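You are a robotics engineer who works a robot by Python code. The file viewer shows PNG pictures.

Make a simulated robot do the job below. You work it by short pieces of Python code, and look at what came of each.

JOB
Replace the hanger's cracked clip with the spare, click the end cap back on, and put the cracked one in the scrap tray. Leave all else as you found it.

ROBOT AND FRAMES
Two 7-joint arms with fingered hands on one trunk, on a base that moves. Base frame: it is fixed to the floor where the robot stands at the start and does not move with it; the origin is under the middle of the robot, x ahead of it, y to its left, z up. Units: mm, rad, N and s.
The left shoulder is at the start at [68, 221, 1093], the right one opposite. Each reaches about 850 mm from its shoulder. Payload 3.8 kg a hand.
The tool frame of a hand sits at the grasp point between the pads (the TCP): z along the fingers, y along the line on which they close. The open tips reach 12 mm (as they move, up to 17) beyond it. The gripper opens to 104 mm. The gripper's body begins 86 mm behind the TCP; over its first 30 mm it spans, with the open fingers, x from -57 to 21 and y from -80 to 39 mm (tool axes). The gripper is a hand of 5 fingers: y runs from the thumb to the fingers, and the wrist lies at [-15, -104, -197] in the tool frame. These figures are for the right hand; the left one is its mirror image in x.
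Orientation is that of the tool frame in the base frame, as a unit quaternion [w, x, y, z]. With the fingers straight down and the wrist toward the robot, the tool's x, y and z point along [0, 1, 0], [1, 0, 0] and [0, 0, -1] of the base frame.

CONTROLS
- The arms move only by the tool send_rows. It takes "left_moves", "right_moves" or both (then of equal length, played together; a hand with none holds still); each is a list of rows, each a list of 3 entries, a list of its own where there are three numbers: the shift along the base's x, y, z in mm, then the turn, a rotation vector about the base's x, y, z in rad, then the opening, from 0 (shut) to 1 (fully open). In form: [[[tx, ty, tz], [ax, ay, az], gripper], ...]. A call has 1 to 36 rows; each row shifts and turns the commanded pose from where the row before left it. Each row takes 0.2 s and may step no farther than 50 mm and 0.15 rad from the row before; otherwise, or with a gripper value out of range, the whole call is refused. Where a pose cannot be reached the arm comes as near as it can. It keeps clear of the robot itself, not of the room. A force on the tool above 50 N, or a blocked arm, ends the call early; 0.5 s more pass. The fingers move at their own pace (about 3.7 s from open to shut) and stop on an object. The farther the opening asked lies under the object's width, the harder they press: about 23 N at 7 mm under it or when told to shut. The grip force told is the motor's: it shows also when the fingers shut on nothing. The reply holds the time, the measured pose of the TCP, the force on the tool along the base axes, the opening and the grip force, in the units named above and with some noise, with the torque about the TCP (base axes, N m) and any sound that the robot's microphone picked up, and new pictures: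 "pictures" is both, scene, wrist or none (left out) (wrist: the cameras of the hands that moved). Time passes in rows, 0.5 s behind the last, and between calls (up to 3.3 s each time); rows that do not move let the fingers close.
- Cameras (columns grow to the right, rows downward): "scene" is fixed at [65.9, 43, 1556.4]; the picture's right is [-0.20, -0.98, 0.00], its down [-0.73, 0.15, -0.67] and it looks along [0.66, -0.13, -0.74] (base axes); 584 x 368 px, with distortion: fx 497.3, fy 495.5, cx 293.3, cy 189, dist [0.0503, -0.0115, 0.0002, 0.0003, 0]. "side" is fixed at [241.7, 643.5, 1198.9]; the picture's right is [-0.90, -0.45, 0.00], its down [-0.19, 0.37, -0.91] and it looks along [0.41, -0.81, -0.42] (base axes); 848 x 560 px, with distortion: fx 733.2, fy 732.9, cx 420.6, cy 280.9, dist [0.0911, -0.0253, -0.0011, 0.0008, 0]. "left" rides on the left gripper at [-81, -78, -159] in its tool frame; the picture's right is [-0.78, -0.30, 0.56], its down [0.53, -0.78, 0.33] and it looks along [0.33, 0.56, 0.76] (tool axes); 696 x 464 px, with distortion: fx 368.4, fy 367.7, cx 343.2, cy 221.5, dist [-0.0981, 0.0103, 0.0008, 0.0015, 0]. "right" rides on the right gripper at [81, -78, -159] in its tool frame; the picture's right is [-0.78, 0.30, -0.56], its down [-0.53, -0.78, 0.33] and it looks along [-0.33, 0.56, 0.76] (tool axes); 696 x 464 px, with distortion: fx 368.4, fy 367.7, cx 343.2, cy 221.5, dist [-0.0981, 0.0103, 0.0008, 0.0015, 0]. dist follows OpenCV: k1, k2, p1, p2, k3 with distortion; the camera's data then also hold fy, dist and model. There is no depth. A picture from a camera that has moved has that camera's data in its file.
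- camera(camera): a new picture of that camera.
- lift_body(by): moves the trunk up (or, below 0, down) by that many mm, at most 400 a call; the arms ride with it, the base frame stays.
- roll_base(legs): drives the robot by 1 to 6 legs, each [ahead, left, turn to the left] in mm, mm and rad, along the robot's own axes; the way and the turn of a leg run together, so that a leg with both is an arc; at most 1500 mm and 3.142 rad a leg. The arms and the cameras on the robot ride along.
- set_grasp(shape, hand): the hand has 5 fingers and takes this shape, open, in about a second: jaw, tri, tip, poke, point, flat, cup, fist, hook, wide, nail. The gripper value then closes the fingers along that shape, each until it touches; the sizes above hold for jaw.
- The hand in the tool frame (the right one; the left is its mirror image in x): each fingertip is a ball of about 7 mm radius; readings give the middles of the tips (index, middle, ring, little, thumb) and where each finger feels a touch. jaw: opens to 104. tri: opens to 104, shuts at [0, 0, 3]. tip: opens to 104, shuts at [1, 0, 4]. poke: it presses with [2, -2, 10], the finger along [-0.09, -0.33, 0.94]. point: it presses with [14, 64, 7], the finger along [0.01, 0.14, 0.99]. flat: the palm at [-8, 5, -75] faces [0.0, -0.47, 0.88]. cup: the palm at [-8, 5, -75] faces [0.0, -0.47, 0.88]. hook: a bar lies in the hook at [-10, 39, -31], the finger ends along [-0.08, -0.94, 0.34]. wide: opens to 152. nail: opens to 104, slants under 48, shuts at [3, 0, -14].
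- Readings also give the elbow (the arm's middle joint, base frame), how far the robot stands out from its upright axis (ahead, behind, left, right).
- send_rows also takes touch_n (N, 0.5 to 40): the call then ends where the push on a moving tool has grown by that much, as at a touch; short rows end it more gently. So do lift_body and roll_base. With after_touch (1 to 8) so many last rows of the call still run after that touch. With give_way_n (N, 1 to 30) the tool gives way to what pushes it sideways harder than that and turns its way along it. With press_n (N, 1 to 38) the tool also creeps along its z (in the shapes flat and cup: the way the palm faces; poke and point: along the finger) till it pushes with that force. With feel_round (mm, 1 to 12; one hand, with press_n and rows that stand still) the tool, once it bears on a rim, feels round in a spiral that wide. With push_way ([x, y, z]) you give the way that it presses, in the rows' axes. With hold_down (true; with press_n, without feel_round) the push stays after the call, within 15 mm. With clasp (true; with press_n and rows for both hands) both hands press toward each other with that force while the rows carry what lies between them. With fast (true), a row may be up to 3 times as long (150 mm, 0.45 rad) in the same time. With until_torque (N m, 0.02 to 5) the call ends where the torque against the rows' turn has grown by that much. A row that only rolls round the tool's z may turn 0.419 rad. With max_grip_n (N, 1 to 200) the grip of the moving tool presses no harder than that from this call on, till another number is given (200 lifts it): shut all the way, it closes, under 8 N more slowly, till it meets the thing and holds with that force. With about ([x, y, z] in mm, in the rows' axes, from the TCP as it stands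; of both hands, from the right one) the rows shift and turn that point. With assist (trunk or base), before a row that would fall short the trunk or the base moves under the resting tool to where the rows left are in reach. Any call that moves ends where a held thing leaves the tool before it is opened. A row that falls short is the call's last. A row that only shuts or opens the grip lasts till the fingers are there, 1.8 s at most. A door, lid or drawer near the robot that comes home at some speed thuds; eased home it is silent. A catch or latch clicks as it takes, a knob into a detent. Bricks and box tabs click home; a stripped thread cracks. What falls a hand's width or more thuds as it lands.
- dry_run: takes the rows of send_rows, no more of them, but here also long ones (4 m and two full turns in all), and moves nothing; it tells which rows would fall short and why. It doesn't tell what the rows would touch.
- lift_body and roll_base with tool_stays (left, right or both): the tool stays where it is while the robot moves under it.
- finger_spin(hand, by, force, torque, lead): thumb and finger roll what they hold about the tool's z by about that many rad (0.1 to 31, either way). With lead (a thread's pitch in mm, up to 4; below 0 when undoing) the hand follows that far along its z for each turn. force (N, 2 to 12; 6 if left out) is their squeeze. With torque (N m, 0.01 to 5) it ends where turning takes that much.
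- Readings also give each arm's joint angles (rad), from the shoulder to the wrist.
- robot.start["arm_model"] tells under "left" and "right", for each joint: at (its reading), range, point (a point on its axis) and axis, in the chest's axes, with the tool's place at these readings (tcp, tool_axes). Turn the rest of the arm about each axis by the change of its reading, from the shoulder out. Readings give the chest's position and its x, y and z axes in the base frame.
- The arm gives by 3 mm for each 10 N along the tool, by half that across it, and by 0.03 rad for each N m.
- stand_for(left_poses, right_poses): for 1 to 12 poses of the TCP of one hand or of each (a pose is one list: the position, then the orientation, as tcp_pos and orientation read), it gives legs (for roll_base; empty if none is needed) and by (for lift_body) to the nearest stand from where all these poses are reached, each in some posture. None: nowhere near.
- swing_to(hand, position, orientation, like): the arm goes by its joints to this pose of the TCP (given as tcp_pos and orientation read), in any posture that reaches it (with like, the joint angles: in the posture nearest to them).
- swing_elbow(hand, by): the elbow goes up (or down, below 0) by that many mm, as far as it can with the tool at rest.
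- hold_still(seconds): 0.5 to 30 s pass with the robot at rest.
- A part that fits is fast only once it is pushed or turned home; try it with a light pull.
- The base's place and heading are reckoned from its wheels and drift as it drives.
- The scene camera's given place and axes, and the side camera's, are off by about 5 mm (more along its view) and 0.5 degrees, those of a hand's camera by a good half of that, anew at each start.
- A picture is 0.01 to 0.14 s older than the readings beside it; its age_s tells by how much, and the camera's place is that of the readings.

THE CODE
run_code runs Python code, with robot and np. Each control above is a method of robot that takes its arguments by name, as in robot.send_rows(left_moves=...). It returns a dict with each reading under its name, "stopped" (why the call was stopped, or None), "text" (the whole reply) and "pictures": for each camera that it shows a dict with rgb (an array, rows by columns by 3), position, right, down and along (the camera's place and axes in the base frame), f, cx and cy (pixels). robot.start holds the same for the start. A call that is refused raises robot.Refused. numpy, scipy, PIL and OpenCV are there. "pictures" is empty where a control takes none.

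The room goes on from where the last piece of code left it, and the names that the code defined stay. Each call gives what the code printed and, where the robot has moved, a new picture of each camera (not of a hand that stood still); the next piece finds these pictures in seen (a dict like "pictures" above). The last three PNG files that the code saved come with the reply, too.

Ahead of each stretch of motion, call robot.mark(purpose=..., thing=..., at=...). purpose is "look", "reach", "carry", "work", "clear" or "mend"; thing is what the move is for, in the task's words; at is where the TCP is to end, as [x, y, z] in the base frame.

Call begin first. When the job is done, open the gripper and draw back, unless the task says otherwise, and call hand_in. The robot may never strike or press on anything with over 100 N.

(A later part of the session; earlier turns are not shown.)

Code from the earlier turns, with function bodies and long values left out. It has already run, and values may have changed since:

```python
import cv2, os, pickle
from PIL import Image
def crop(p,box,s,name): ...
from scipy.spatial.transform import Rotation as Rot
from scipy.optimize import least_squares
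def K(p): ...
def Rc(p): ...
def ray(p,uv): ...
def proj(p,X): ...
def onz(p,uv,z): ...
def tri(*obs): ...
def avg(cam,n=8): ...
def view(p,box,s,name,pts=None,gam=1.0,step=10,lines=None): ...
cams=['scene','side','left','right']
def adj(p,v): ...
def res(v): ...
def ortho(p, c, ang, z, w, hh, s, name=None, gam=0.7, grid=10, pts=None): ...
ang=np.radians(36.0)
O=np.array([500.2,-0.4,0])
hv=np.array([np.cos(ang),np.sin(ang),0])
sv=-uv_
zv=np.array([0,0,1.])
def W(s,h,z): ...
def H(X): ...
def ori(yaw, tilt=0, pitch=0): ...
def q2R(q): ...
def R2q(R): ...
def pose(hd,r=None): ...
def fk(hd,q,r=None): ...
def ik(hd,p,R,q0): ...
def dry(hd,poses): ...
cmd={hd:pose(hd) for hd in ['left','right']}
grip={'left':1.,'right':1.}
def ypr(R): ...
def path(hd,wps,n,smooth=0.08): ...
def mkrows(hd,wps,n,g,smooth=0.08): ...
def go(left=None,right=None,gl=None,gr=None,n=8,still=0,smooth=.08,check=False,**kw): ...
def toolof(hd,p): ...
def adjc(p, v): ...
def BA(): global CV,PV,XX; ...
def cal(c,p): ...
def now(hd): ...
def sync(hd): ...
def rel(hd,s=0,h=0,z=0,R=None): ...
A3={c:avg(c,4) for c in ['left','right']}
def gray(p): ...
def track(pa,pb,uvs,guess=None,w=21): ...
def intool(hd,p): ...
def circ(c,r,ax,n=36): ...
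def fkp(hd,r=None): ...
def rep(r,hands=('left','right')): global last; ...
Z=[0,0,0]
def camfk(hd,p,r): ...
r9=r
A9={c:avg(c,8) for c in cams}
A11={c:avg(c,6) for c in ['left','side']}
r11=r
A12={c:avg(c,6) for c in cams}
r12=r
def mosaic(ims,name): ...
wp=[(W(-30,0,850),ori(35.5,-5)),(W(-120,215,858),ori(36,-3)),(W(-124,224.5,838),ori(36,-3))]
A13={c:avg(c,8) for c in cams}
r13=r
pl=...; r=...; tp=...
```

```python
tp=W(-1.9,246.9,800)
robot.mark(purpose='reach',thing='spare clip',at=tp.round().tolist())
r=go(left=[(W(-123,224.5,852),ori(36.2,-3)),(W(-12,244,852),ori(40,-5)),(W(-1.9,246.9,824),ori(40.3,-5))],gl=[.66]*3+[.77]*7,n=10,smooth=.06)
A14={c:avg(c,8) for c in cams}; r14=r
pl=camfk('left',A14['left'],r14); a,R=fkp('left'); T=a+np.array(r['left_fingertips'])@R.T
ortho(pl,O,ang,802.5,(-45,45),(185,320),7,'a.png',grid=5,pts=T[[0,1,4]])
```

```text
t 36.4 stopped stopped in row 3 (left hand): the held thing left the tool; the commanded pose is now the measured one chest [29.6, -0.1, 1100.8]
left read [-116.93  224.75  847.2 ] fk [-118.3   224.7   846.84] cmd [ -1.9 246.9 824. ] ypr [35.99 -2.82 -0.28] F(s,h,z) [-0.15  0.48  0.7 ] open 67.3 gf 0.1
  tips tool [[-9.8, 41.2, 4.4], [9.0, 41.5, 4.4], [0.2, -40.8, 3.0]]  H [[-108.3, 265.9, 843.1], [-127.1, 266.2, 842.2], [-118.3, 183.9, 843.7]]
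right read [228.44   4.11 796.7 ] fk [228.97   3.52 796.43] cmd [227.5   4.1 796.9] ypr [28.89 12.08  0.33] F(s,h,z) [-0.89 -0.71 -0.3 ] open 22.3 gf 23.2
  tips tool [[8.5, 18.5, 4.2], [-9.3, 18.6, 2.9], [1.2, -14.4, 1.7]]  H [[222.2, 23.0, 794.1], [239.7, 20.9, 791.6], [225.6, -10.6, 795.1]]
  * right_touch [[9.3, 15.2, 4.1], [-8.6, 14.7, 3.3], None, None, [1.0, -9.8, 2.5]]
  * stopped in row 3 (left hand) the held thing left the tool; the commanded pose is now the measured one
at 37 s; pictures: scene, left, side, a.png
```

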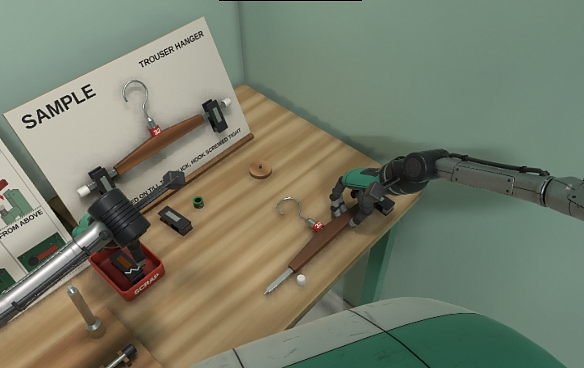

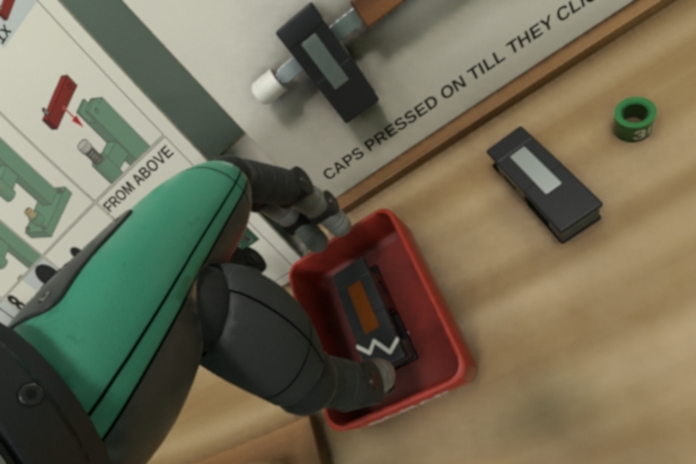

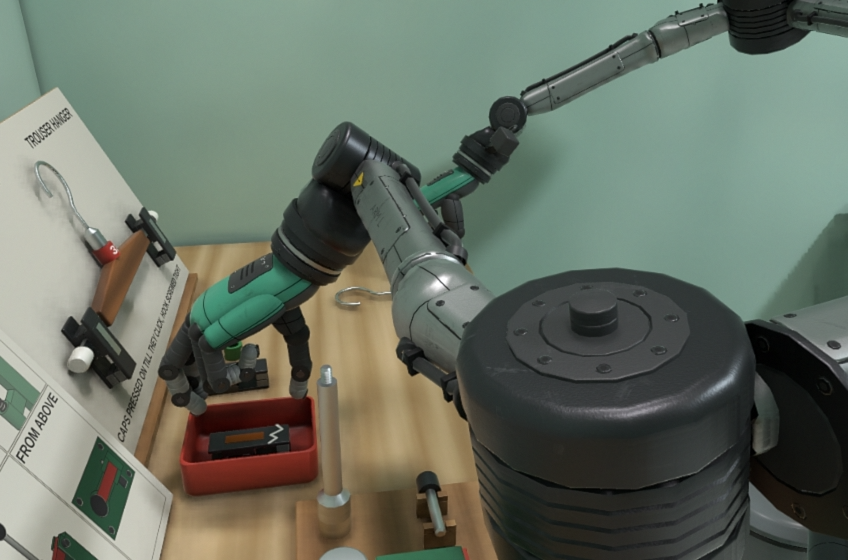

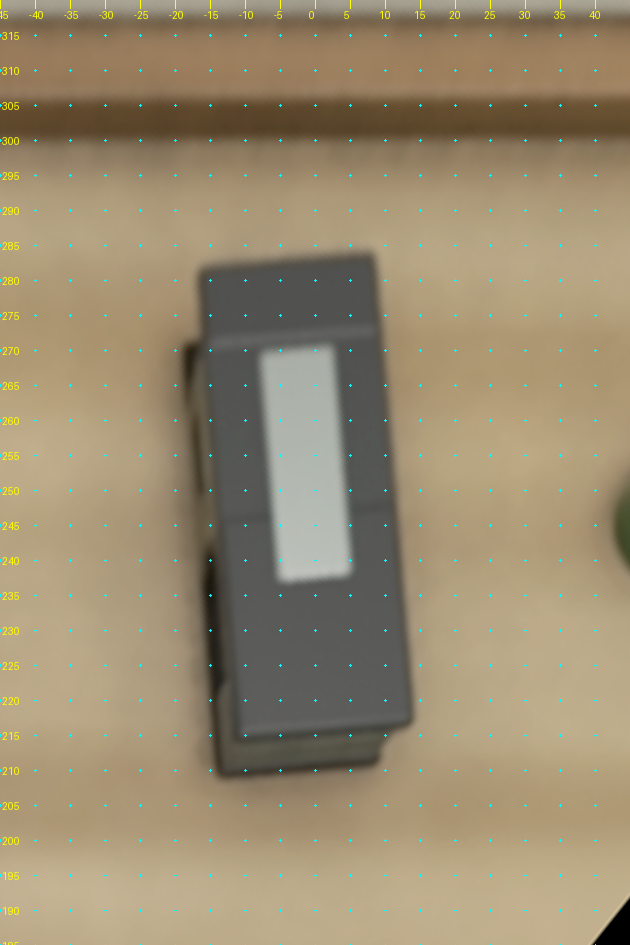

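```python
cmd['left']=(W(-118,224.7,846.9),ori(36.1,-2.95))
r=go(left=[(W(-8,245,848),ori(40,-5)),(W(-1.9,246.9,824),ori(40.3,-5)),(tp,ori(40.3,-5))],gl=.77,n=10,smooth=.05)
A15={c:avg(c,8) for c in cams}; r15=r
pl=camfk('left',A15['left'],r15); a,R=fkp('left'); T=a+np.array(r['left_fingertips'])@R.T
ortho(pl,O,ang,802.5,(-45,45),(185,320),7,'a.png',grid=5,pts=T[[0,1,4]])
```

```text
t 38.9 stopped None chest [29.8, -0.2, 1101.0]
left read [ -0.77 248.02 798.9 ] fk [ -0.81 247.54 800.39] cmd [ -1.9 246.9 800. ] ypr [40.4  -4.98 -0.15] F(s,h,z) [-0.64 -0.03 -0.5 ] open 81.0 gf 0.0
  tips tool [[-9.0, 46.5, 3.5], [9.3, 46.9, 3.8], [-0.6, -47.5, 2.8]]  H [[4.9, 294.6, 797.8], [-13.2, 293.6, 795.9], [3.6, 200.2, 797.6]]
right read [228.28   4.23 796.7 ] fk [228.42   4.12 795.95] cmd [227.5   4.1 796.9] ypr [28.89 12.08  0.33] F(s,h,z) [-0.28 -0.04 -1.  ] open 22.3 gf 22.7
  tips tool [[8.5, 18.5, 4.2], [-9.3, 18.6, 2.9], [1.2, -14.4, 1.7]]  H [[221.6, 23.6, 793.6], [239.1, 21.5, 791.1], [225.1, -10.0, 794.6]]
  * right_touch [[8.6, 14.0, 3.6], [-8.7, 14.1, 3.3], None, None, [0.9, -9.8, 2.2]]
at 39 s; pictures: scene, left, side, a.png
```

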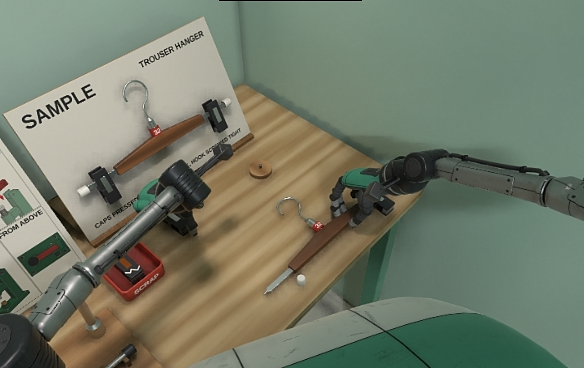

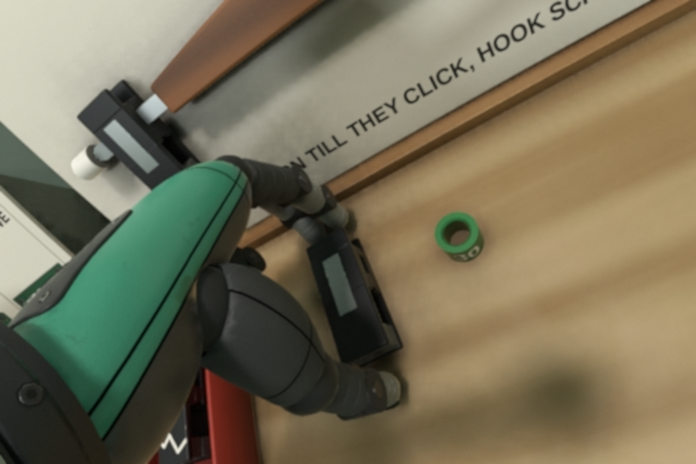

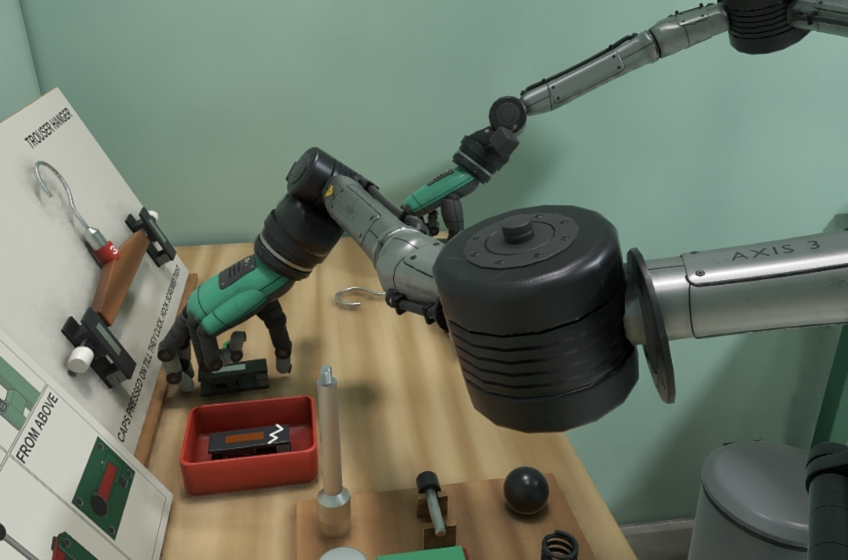

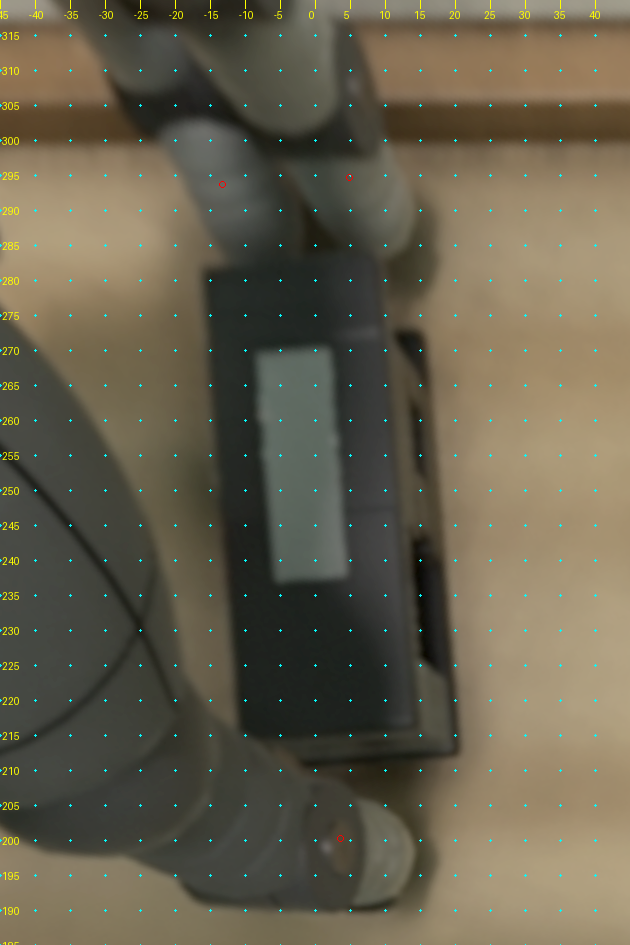

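```python
r=robot.send_rows(left_moves=[[Z,Z,0.]]*3,max_grip_n=10); grip['left']=0; rep(r)
A16={c:avg(c,8) for c in cams}; r16=r
view(A16['left'],(270,170,460,420),5,'a.png',gam=.5)
pl=camfk('left',A12['left'],r12); ps=cal('scene',A13['scene'])
for nm,a,b in [('pin tip',(380.5,257.8),(263.4,294.0)),('pin root',(394,249.5),(266.8,290.8)),('wL1',(488.7,170.5),(287.6,265.2)),('wL2',(506.3,195),(294.3,270.3)),('cap',(518,226.5),(300.5,277.2))]:
    X,e=tri((pl,a),(ps,b)); print(nm,H(X),e)
print('cap',[H(x) for x in tri((pl,(518,226.5)),(camfk('left',A11['left'],r11),(401.5,288)),(camfk('left',A9['left'],r9),(525.3,260.2)))[:1]])
# hanger's motion seen from the standing right camera and side camera
fe=[(30,167),(10,192),(252,205),(256,110),(320,125),(372,40),(120,185)]
for k,A in [('A9',A9),('A12',A12),('A13',A13),('A16',A16)]:
    uvb,e=track(A3['right'],A['right'],fe,w=15); print(k,(uvb-fe).round(2).tolist())
pr=camfk('right',A9['right'],r9); X=W(70,12,798); print(proj(pr,[X+sv,X+hv,X+zv])-proj(pr,X))
```

```text
t 41.0 stopped None chest [29.8, -0.2, 1101.0]
left read [ -0.77 248.02 799.1 ] fk [ -1.27 247.83 800.55] cmd [ -1.9 246.9 800. ] ypr [40.4  -4.98 -0.15] F(s,h,z) [-0.03  0.12  0.02] open 58.9 gf 10.5
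  tips tool [[-9.0, 36.0, 3.4], [7.4, 34.1, 4.1], [0.0, -38.9, 3.2]]  H [[5.2, 284.4, 798.0], [-10.9, 281.3, 795.9], [2.0, 209.1, 797.3]]
right read [228.28   4.23 796.7 ] fk [228.43   4.11 795.97] cmd [227.5   4.1 796.9] ypr [28.89 12.08  0.33] F(s,h,z) [ 0.07 -0.12  0.1 ] open 22.3 gf 22.6
  tips tool [[8.4, 19.4, 4.1], [-10.2, 19.4, 2.4], [0.1, -14.8, 2.1]]  H [[221.8, 24.5, 793.7], [240.2, 22.2, 791.4], [226.1, -10.5, 794.0]]
  * left_touch [[-9.0, 33.3, -2.0], [5.2, 33.5, 9.0], None, None, [0.1, -34.2, 0.2]]
  * right_touch [[9.3, 15.0, 3.0], [-10.5, 14.7, 3.1], None, None, [0.6, -10.3, 2.2]]
pin tip [  0.16   6.19 790.04] [0.79 0.79]
pin root [  8.78   6.49 789.71] [0.69 0.69]
wL1 [ 71.34  15.76 791.97] [0.41 0.41]
wL2 [ 71.09  -1.07 792.53] [0.09 0.09]
cap [ 66.52 -19.65 795.61] [0.53 0.53]
cap [array([ 65.74, -20.44, 797.85])]
A9 [[-2.86, 2.76], [-3.19, 2.83], [-1.42, 0.76], [-2.29, -0.13], [-2.48, -0.55], [-0.91, -0.12], [-2.52, 1.58]]
A12 [[-77.57, -9.72], [-18.43, -0.62], [-1.21, 0.01], [-0.96, -0.26], [-0.73, 0.13], [-0.8, 0.14], [-3.51, -0.07]]
A13 [[-79.97, -10.43], [-18.47, -3.4], [-0.34, -0.63], [1.72, -0.11], [1.36, -1.15], [-0.82, 0.28], [-31.68, -9.82]]
A16 [[-80.8, -10.49], [-18.51, 0.46], [-0.51, 0.45], [0.02, 0.37], [0.31, -0.08], [-0.92, 0.11], [-33.87, -7.65]]
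[[ 2.03  0.77]
 [ 1.29 -1.63]
 [-0.67 -1.22]]
at 41 s; pictures: scene, left, side, a.png
```

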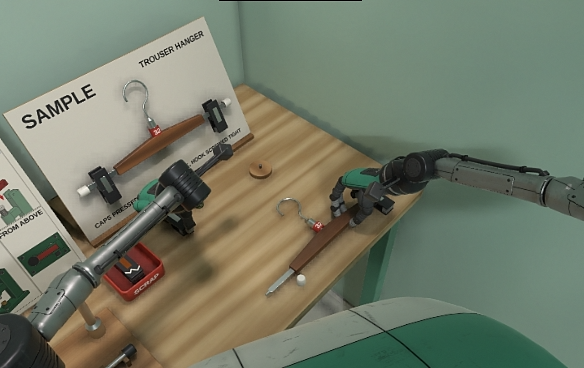

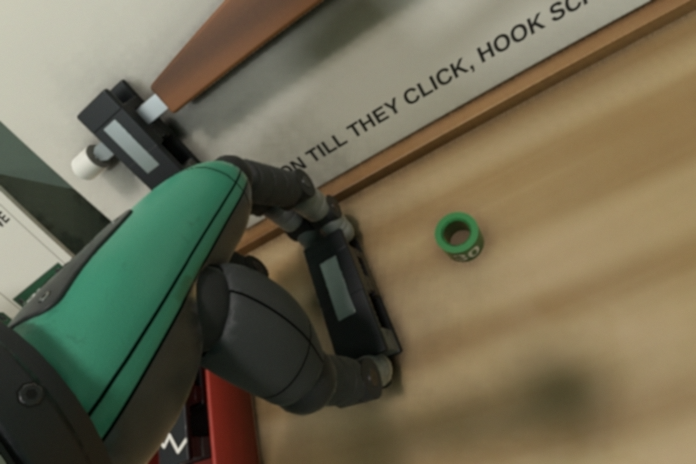

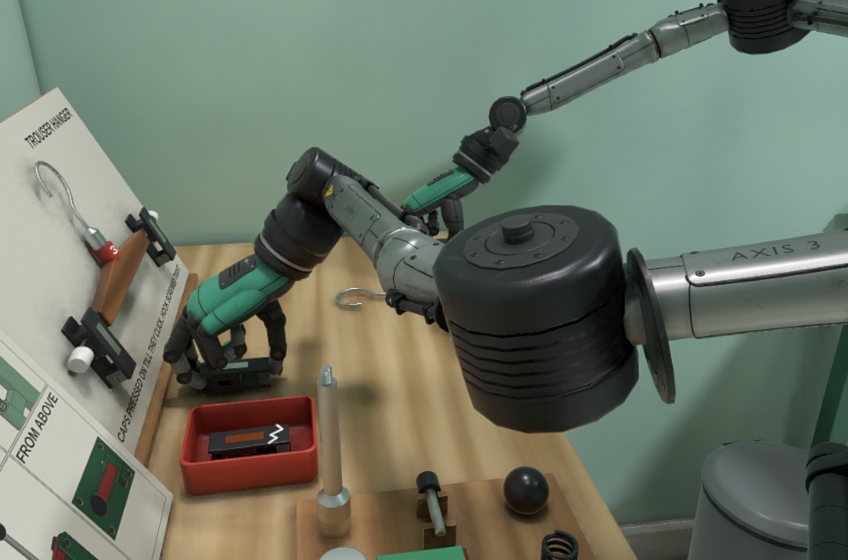

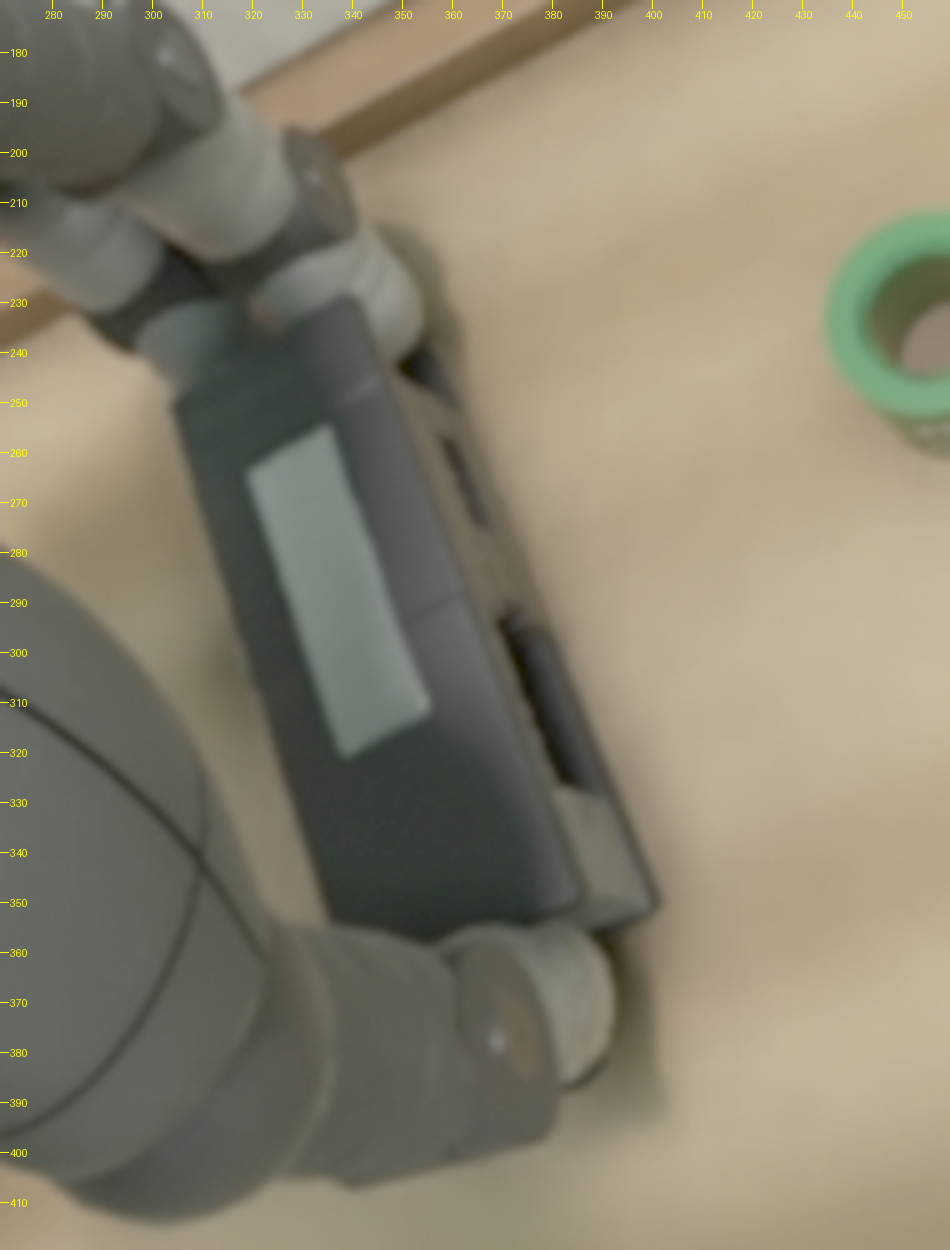

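```python
CM=dict(l1=(5.3,9.1,10.6),l2=(-5.3,9.1,10.6),l3=(-5.3,-24,10.6),l4=(5.3,-24,10.6),tA=(12.4,21.4,10.25),tB=(-12.4,21.4,10.25),tC=(12.4,-45.4,10.25),tD=(-12.4,-45.4,10.25),bA=(12.4,21.4,-10.25),bB=(-12.4,21.4,-10.25),bC=(12.4,-45.4,-10.25),bD=(-12.4,-45.4,-10.25),hi=(12.4,0,0),ho=(-12.4,0,0))
HR=np.array([sv,hv,zv]).T
def fitclip(obs,x0):
    def f(v):
        R=HR@Rot.from_rotvec(np.radians(v[3:])).as_matrix(); c=W(*v[:3]); o=[]
        for p,d in obs: o+=list((proj(p,c+np.array([CM[k] for k in d])@R.T)-np.array(list(d.values()))).ravel())
        return np.array(o)
    s=least_squares(f,np.r_[x0,0,0,0]); print('hole centre',s.x[:3],'rot about s,h,z',s.x[3:],'res',s.fun.round(1)); return s.x
v12=fitclip([(camfk('left',A12['left'],r12),dict(l1=(336,251.5),l2=(320,259.5),l3=(339,315.7),l4=(356.5,306.3),tA=(341,225),tB=(304,244.5),tC=(387.7,343.7),bC=(399.3,347),bA=(354,237.5),hi=(363,264)))],[-21,4,793])
v16=fitclip([(camfk('left',A16['left'],r16),dict(l1=(335.3,254),l2=(318.5,263.7),l3=(338,321.5),l4=(355.7,311.7),tA=(340,228),tB=(303.5,249.5),tC=(385.7,349.5),bC=(401.5,350.5),hi=(362.3,265.8)))],[-2,260,793])
ims=[]
for A in (A13,A14,A15,A16):
    ims.append(ortho(cal('scene',A['scene']),O,ang,791,(-10,90),(-12,24),7,grid=5))
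M=Image.new('RGB',(700,4*252))
for i,im in enumerate(ims): M.paste(im,(0,252*i))
M.save('a.png')
view(A16['side'],(165,325,295,405),9,'b.png',gam=.5)
view(A15['side'],(165,325,295,405),9,'c.png',gam=.5)
```

```text
hole centre [-22.18   5.74 795.43] rot about s,h,z [ 3.57  4.47 -1.46] res [ 0.8 -1.5 -0.2 -0.7  0.   0.3  1.2  0.9  0.3  0.2 -1.   1.2 -0.5 -0.3 -0.2 -0.3  1.2  0.1 -1.6  0.2]
hole centre [ -2.11 258.98 796.11] rot about s,h,z [ 3.25 -1.74  3.19] res [ 0.1 -0.5  0.7 -0.8  0.2 -0.3  0.4  0.4 -0.5 -0.2 -0.2  0.3 -0.4 -0.1  0.3  0.1 -0.6  0.9]
at 41 s; pictures: a.png, b.png, c.png
```

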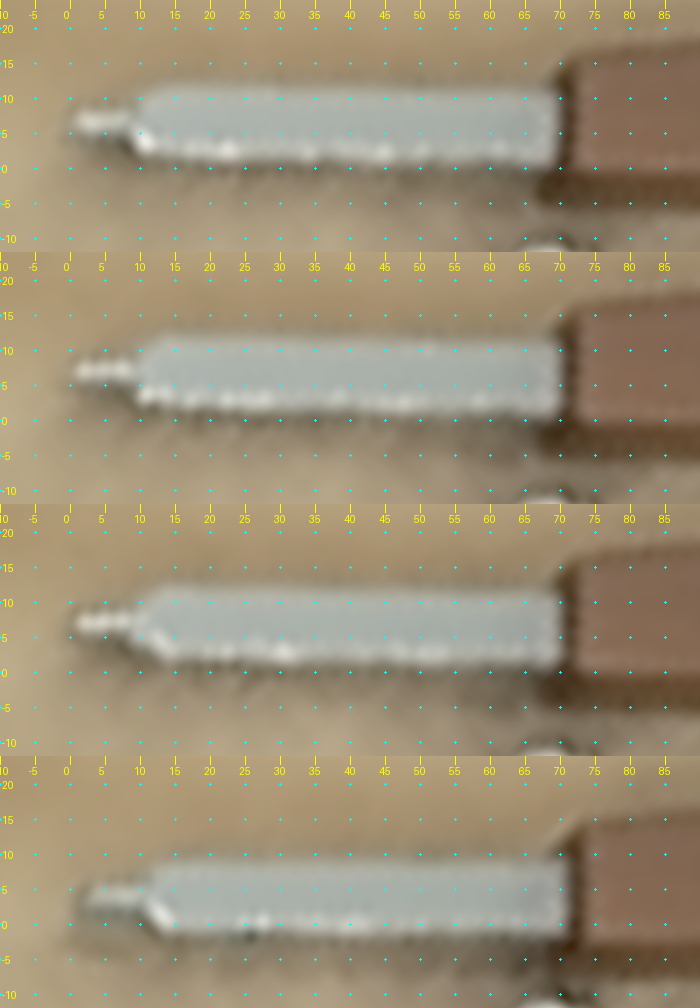

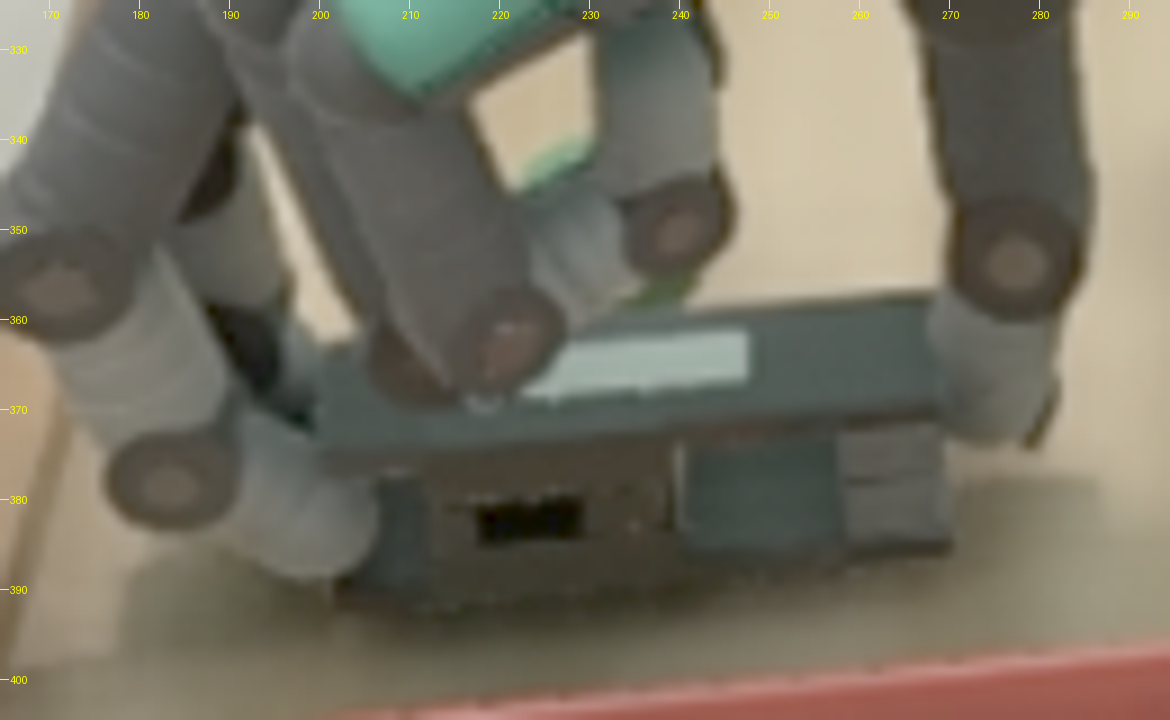

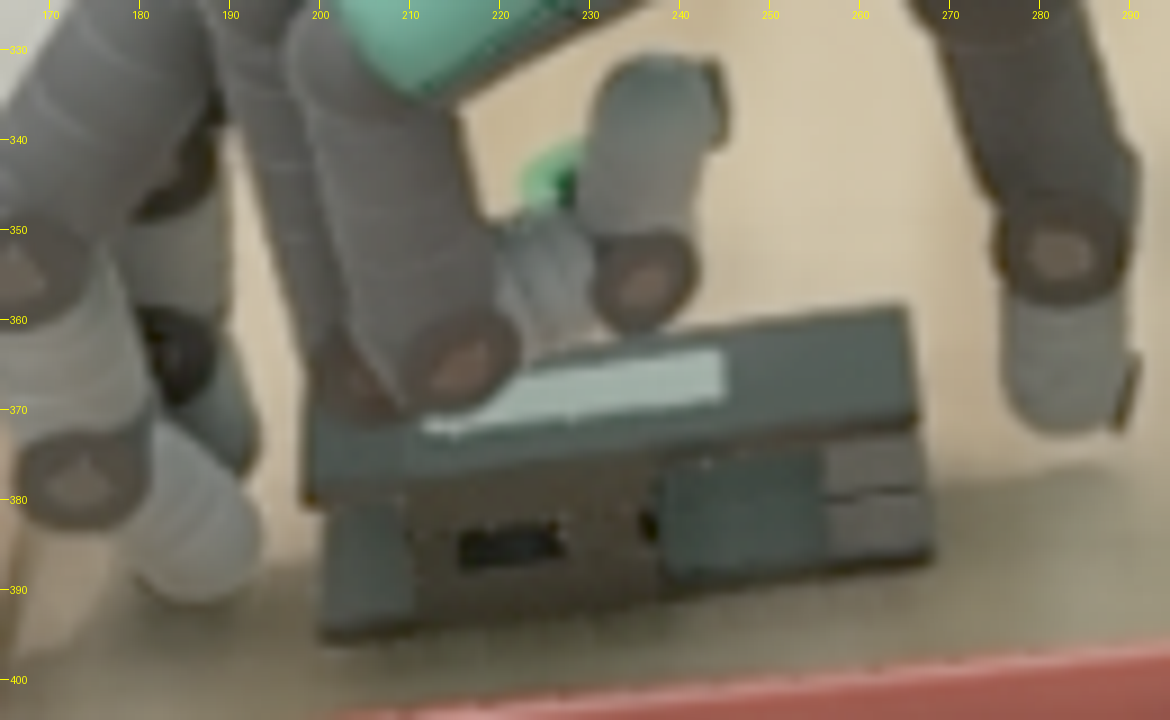

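```python
def HRot(v): return HR@Rot.from_rotvec(np.radians(v)).as_matrix()
a=W(-1.05,247.7,800.5); Rcmd=cmd['left'][1]
CLIP=(Rcmd.T@(W(-2.1,259.0,795.8)-a),Rcmd.T@HRot([3.0,-2.0,3.2]))
def forclip(s,h,z,rv=(0,0,0)):
    R=HRot(rv)@CLIP[1].T; return (W(s,h,z)-R@CLIP[0],R)
t=forclip(-38,29,802.5,(0,1.5,0)); print(H(t[0]),ypr(t[1]))
Rr=Rot.from_rotvec(hv*np.radians(3.5)).as_matrix()@cmd['right'][1]; print(ypr(Rr))
wl=[rel('left',0,-3,32),(t[0]+28*zv+8*hv,t[1]),t]
wr=[rel('right',0,1,8,Rr),rel('right',0,24,8,Rr),rel('right',0,25,3,Rr)]
go(left=wl,right=wr,n=12,check=True)
robot.mark(purpose='carry',thing='spare clip to the bar',at=t[0].round().tolist())
r=go(left=wl,right=wr,n=12,smooth=.06)
A17={c:avg(c,8) for c in cams}; r17=r
print(r['left_elbow'],r['right_joint angles'])
view(A17['left'],(270,150,560,400),4,'a.png',gam=.6)
```

```text
[-37.26  17.91 807.74] [37.3  -1.36  2.87]
[28.59 15.47  0.46]
every row is in reach
left fingertips at the last pose, as now bent (base frame): [[527.0, 55.0, 801.0], [516.0, 68.0, 801.0], [474.0, 58.0, 870.0], [467.0, 68.0, 874.0], [462.0, 17.0, 806.0]]
right fingertips at the last pose, as now bent (base frame): [[670.0, -151.0, 797.0], [678.0, -167.0, 793.0], [675.0, -207.0, 856.0], [680.0, -218.0, 857.0], [644.0, -175.0, 797.0]]
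t 44.0 stopped None chest [29.7, -1.1, 1099.8]
left read [-36.45  19.93 808.3 ] fk [-36.32  19.16 806.84] cmd [-37.26  17.91 807.74] ypr [37.31 -1.27  2.57] F(s,h,z) [ 0.1 -0.2 -0.1] open 58.9 gf 9.5
  tips tool [[-8.1, 36.0, 4.4], [8.9, 34.1, 4.5], [-1.1, -38.5, 3.5]]  H [[-28.9, 55.1, 801.0], [-45.8, 52.8, 800.6], [-34.3, -19.4, 805.1]]
right read [227.46  29.3  798.  ] fk [228.18  28.68 797.96] cmd [227.5  29.1 799.9] ypr [28.89 15.64  0.42] F(s,h,z) [-0.1  -1.16 -1.5 ] open 22.2 gf 23.6
  tips tool [[8.4, 19.4, 4.1], [-10.2, 19.4, 2.4], [0.1, -14.8, 2.1]]  H [[221.4, 49.0, 796.1], [239.7, 46.8, 792.7], [225.7, 14.1, 796.1]]
  * left_touch [[-8.8, 32.7, -2.0], [5.7, 33.3, 8.7], None, None, [-1.1, -35.0, 0.0]]
  * right_touch [[8.8, 14.7, 3.9], [-9.9, 15.0, 3.6], None, None, [0.0, -10.6, 2.4]]
[324.8, 315.4, 996.5] [-1.161, 2.519, 0.86, 1.204, 2.525, -0.527, -0.389]
at 44 s; pictures: scene, right, left, side, a.png
```

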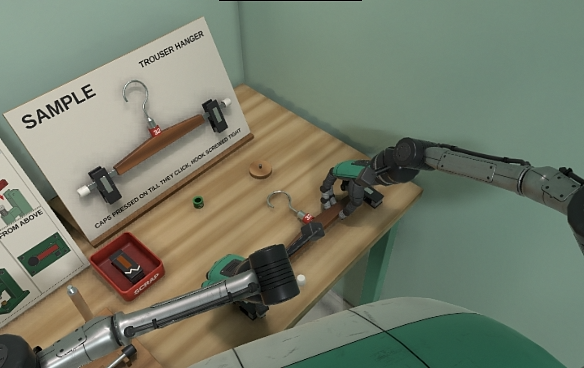

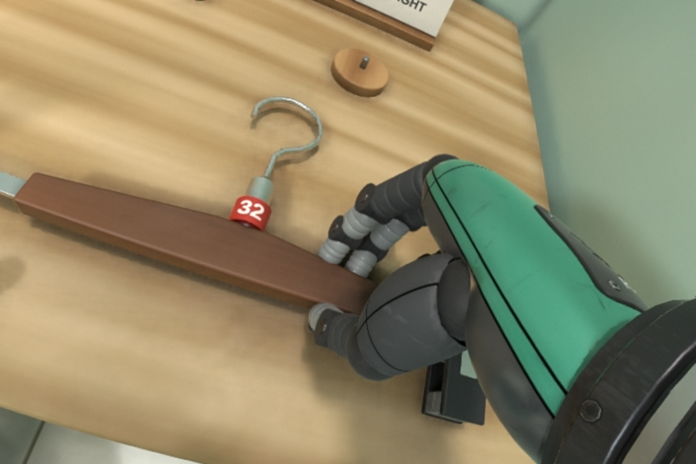

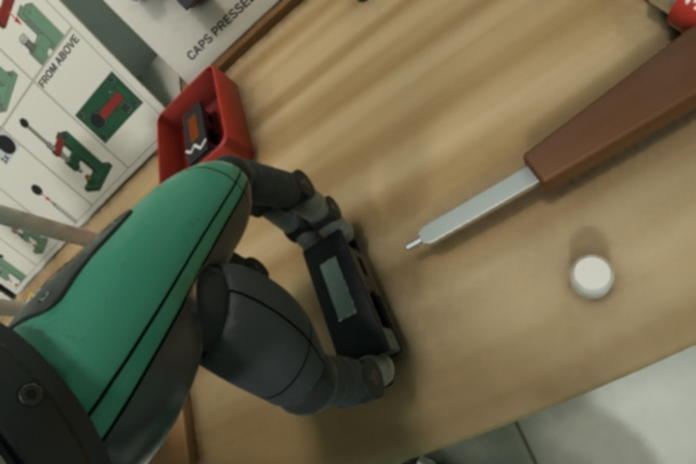

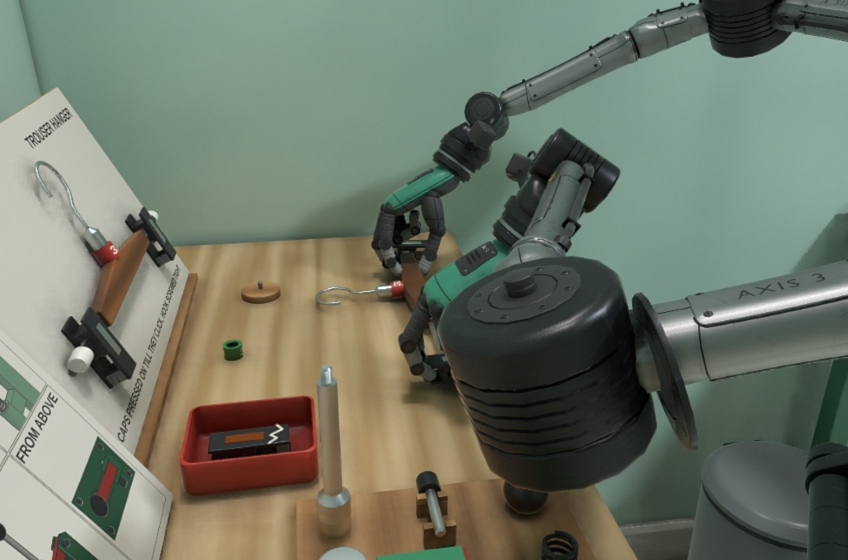

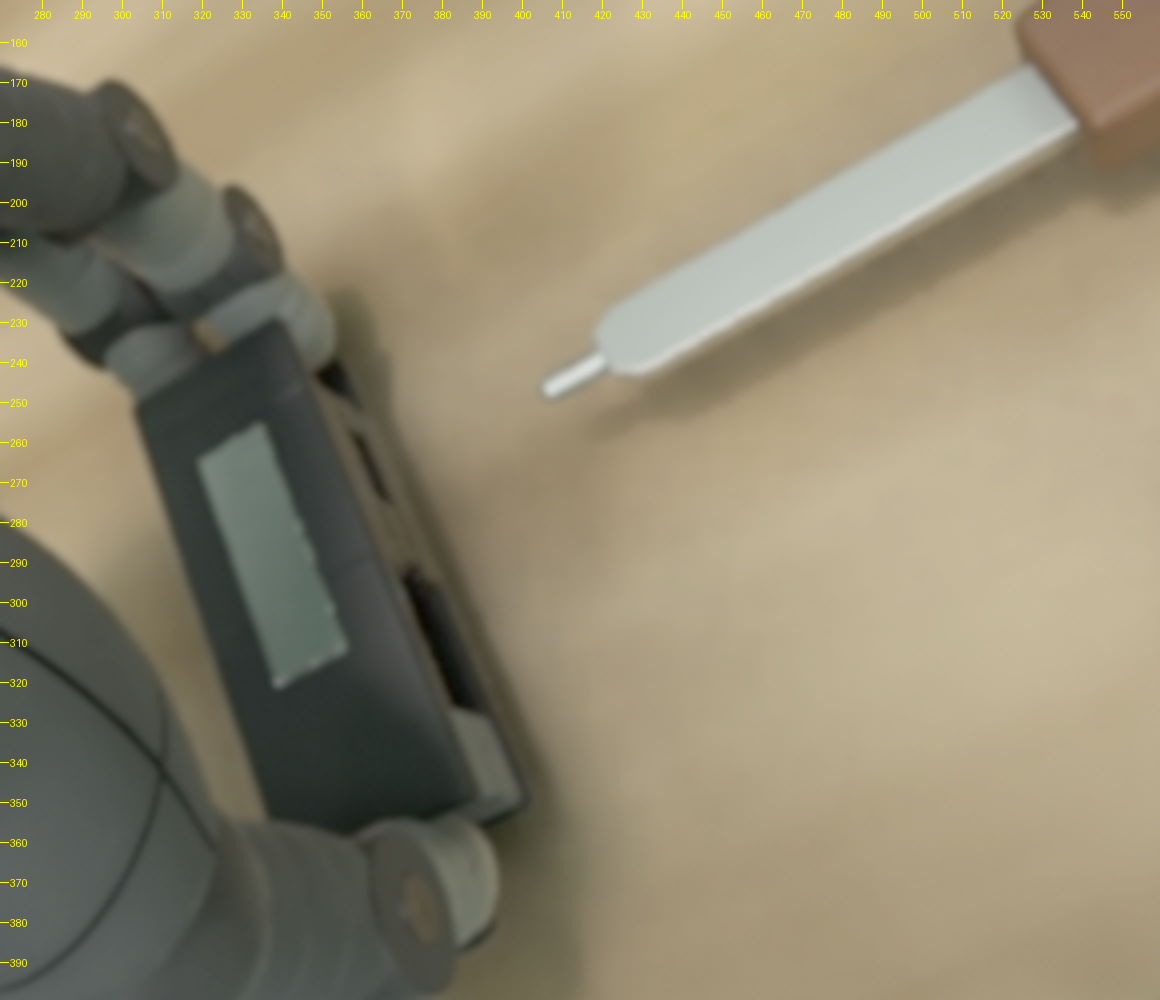

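```python
def vim(p,box,s,**k):
    view(p,box,s,'/tmp/t.jpg' if False else '/tmp/t.bmp',**k); return Image.open('/tmp/t.bmp').copy()
mosaic([vim(A17['left'],(510,140,570,200),10,gam=.7,step=5),vim(A17['right'],(0,160,60,220),10,gam=.7,step=5)],'a.png')
mosaic([vim(A9['left'],(485,185,545,245),10,gam=.7,step=5),vim(A9['right'],(0,150,60,210),10,gam=.7,step=5)],'b.png')
mosaic([vim(A17['left'],(395,215,445,265),12,gam=.9,step=5),vim(A9['left'],(368,248,418,298),12,gam=.9,step=5)],'c.png')
```

```text
at 44 s; pictures: a.png, b.png, c.png
```

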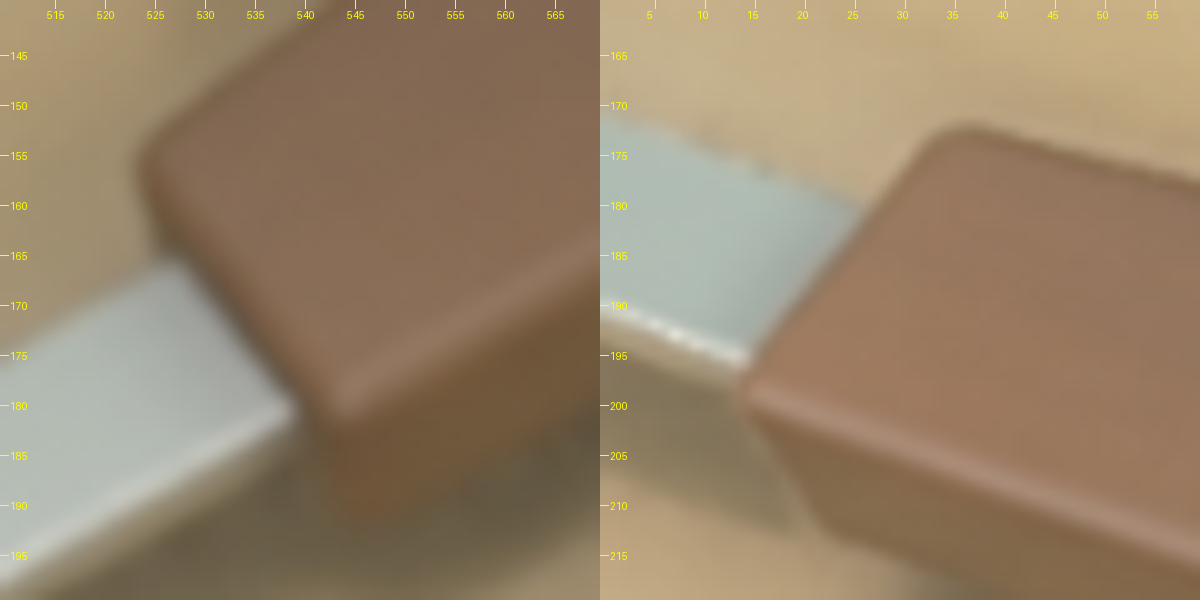

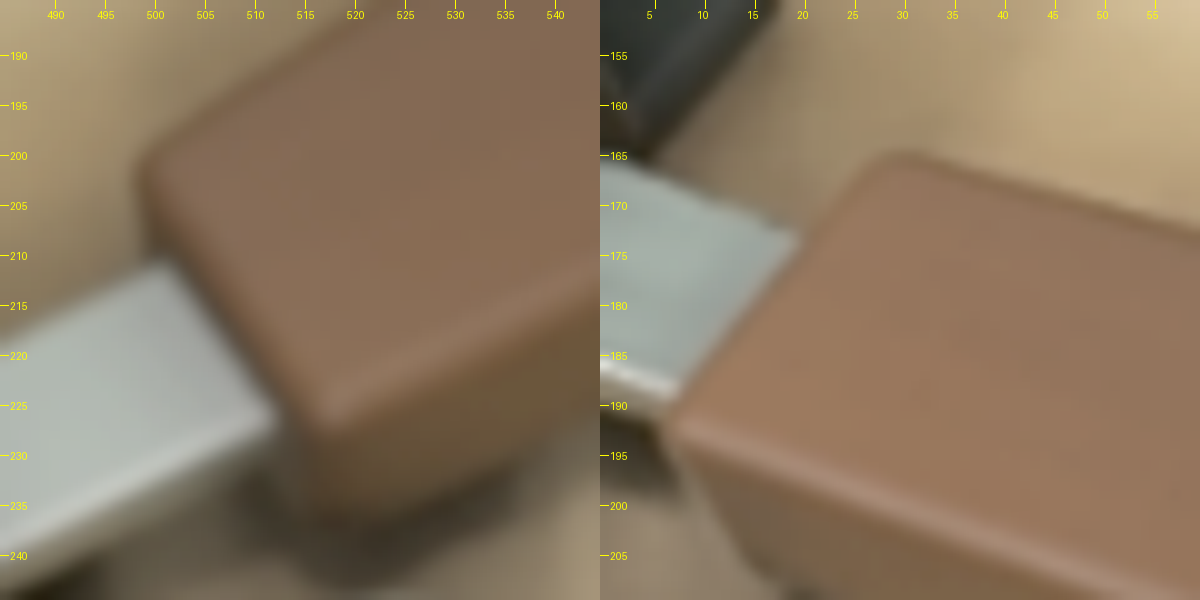

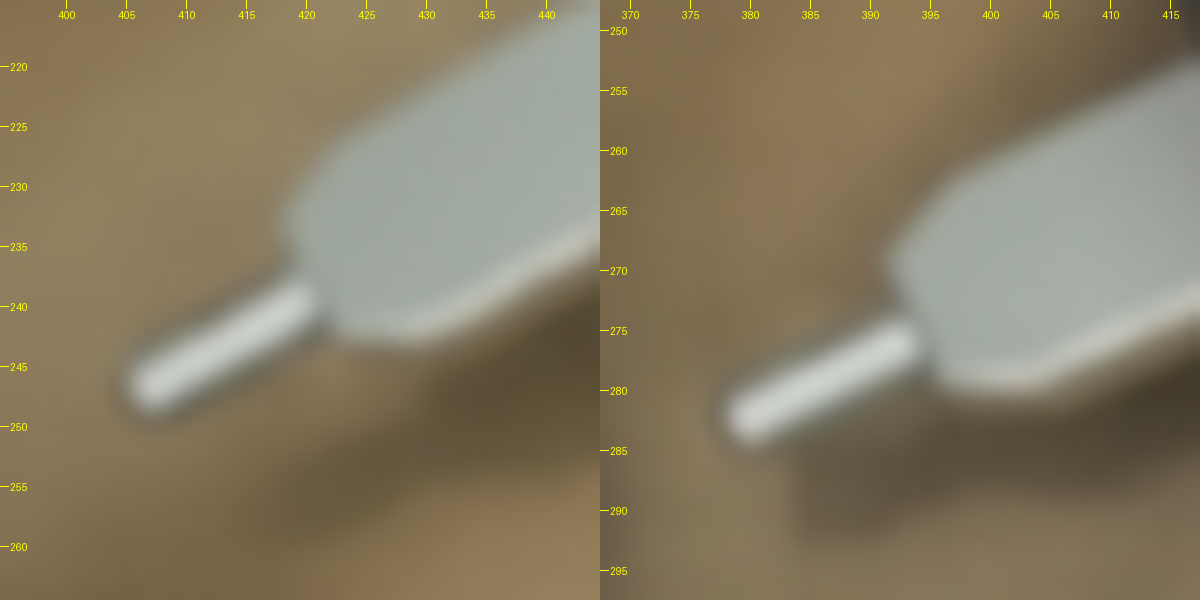

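```python
def camavg(hd,p,r):
    a=camfk(hd,p,r); b=cal(hd,p); t,R=pose(hd,r); q=dict(a)
    q['position']=.6*a['position']+.4*b['position']
    M=Rot.from_matrix([Rc(a),Rc(b)]).mean([.6,.4]).as_matrix(); q['right'],q['down'],q['along']=M.T; return q
def blob(p,uv,rad=26):
    u,v=int(uv[0]),int(uv[1]); g=gray(p).astype(float); sub=cv2.resize(g[v-rad:v+rad+1,u-rad:u+rad+1],None,fx=4,fy=4,interpolation=cv2.INTER_CUBIC)
    m=(np.abs(sub-g[v,u])<7).astype(np.uint8); n,l,st,ce=cv2.connectedComponentsWithStats(m); i=l[4*rad,4*rad]
    return (ce[i]+.5)/4-.5+[u-rad,v-rad],np.sqrt(st[i,4]/16/np.pi)
for cf in (camfk,camavg):
  for nm,A,rr,L,Rr_,cp in [('A9',A9,r9,[(499.5,201),(516.3,226.5),(512,225.8),(501.2,210.5),(379.6,282.2),(393.4,275.5)],[(28.5,165.5),(7,191.7)],(525,260)),('A17',A17,r17,[(524.5,155),(543,180.7),(539.2,180.2),(527,164.7),(406.7,246.7),(420.2,239)],[(34.5,172.7),(14.3,198.7)],(593,273))]:
    pl=cf('left',A['left'],rr); pr=cf('right',A['right'],rr)
    w=[tri((pl,L[i]),(pr,Rr_[i])) for i in range(2)]; print(nm,[(H(x).round(2).tolist(),e[0].round(2)) for x,e in w])
    c,rad=blob(pl,cp); print('  cap',c,rad,H(onz(pl,c,798)))
    for z in ([792.3] if nm=='A9' else [796,798,800,802]):
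        j=(onz(pl,L[2],z+2-(z-792.3)*.22)+onz(pl,L[3],z+2-(z-792.3)*.22))/2; t_=onz(pl,L[4],z); print('  z',z,'tip',H(t_),'junction',H(j),'len',np.linalg.norm(j-t_))
pl=camavg('left',A17['left'],r17)
v17=fitclip([(pl,dict(l1=(335.3,254.5),l2=(318.5,264),l3=(338.3,321.8),l4=(356.2,312),tA=(340,228.5),tB=(303.3,250),tC=(387,349),bC=(401.5,350),hi=(362.3,265.8)))],[-38,29,802])
a,R=fkp('left'); print(H(a+R@(CLIP[0]+CLIP[1]@CM['hi'])))
view(A17['side'],(385,315,465,395),12,'a.png',gam=.5)
```

```text
A9 [([71.2, 11.94, 796.24], np.float64(0.47)), ([70.77, -3.64, 796.37], np.float64(0.38))]
  cap [525.77 260.83] 14.161046158239445 [ 65.38 -20.76 798.  ]
  z 792.3 tip [  1.58   2.59 792.3 ] junction [ 69.77   2.75 794.3 ] len 68.2195096162999
A17 [([71.25, 36.3, 802.96], np.float64(0.05)), ([70.87, 20.86, 802.69], np.float64(0.12))]
  cap [591.98 273.08] 16.210635564733597 [ 65.78 -22.07 798.  ]
  z 796 tip [  0.74  29.59 796.  ] junction [ 70.55  29.3  797.19] len 69.81895737887665
  z 798 tip [  1.23  28.7  798.  ] junction [ 70.3   28.61 798.75] len 69.0697785275263
  z 800 tip [  1.72  27.82 800.  ] junction [ 70.04  27.92 800.31] len 68.32383291686067
  z 802 tip [  2.21  26.93 802.  ] junction [ 69.79  27.22 801.87] len 67.58122761020321
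A9 [([70.73, 11.14, 797.38], np.float64(0.16)), ([70.32, -4.36, 797.48], np.float64(0.03))]
  cap [525.77 260.83] 14.161046158239445 [ 65.22 -20.67 798.  ]
  z 792.3 tip [  1.41   2.69 792.3 ] junction [ 69.61   2.85 794.3 ] len 68.22785471243633
A17 [([70.67, 36.14, 803.12], np.float64(0.05)), ([70.29, 20.68, 802.85], np.float64(0.08))]
  cap [591.98 273.08] 16.210635564733597 [ 65.25 -22.15 798.  ]
  z 796 tip [  0.31  29.39 796.  ] junction [ 70.    29.14 797.19] len 69.70266118096737
  z 798 tip [  0.8  28.5 798. ] junction [ 69.75  28.45 798.75] len 68.95393788578487
  z 800 tip [  1.29  27.62 800.  ] junction [ 69.5   27.75 800.31] len 68.20845312195246
  z 802 tip [  1.78  26.73 802.  ] junction [ 69.24  27.06 801.87] len 67.46631424427653
hole centre [-37.82  30.25 800.89] rot about s,h,z [1.04 2.82 0.2 ] res [ 0.1 -0.6  0.7 -0.7  0.5 -0.4  0.6  0.2 -0.6 -0.2 -0.4  0.3 -0.7  0.1  0.4  0.1 -0.7  1.2]
[-24.67  30.26 801.29]
at 44 s; pictures: a.png
```

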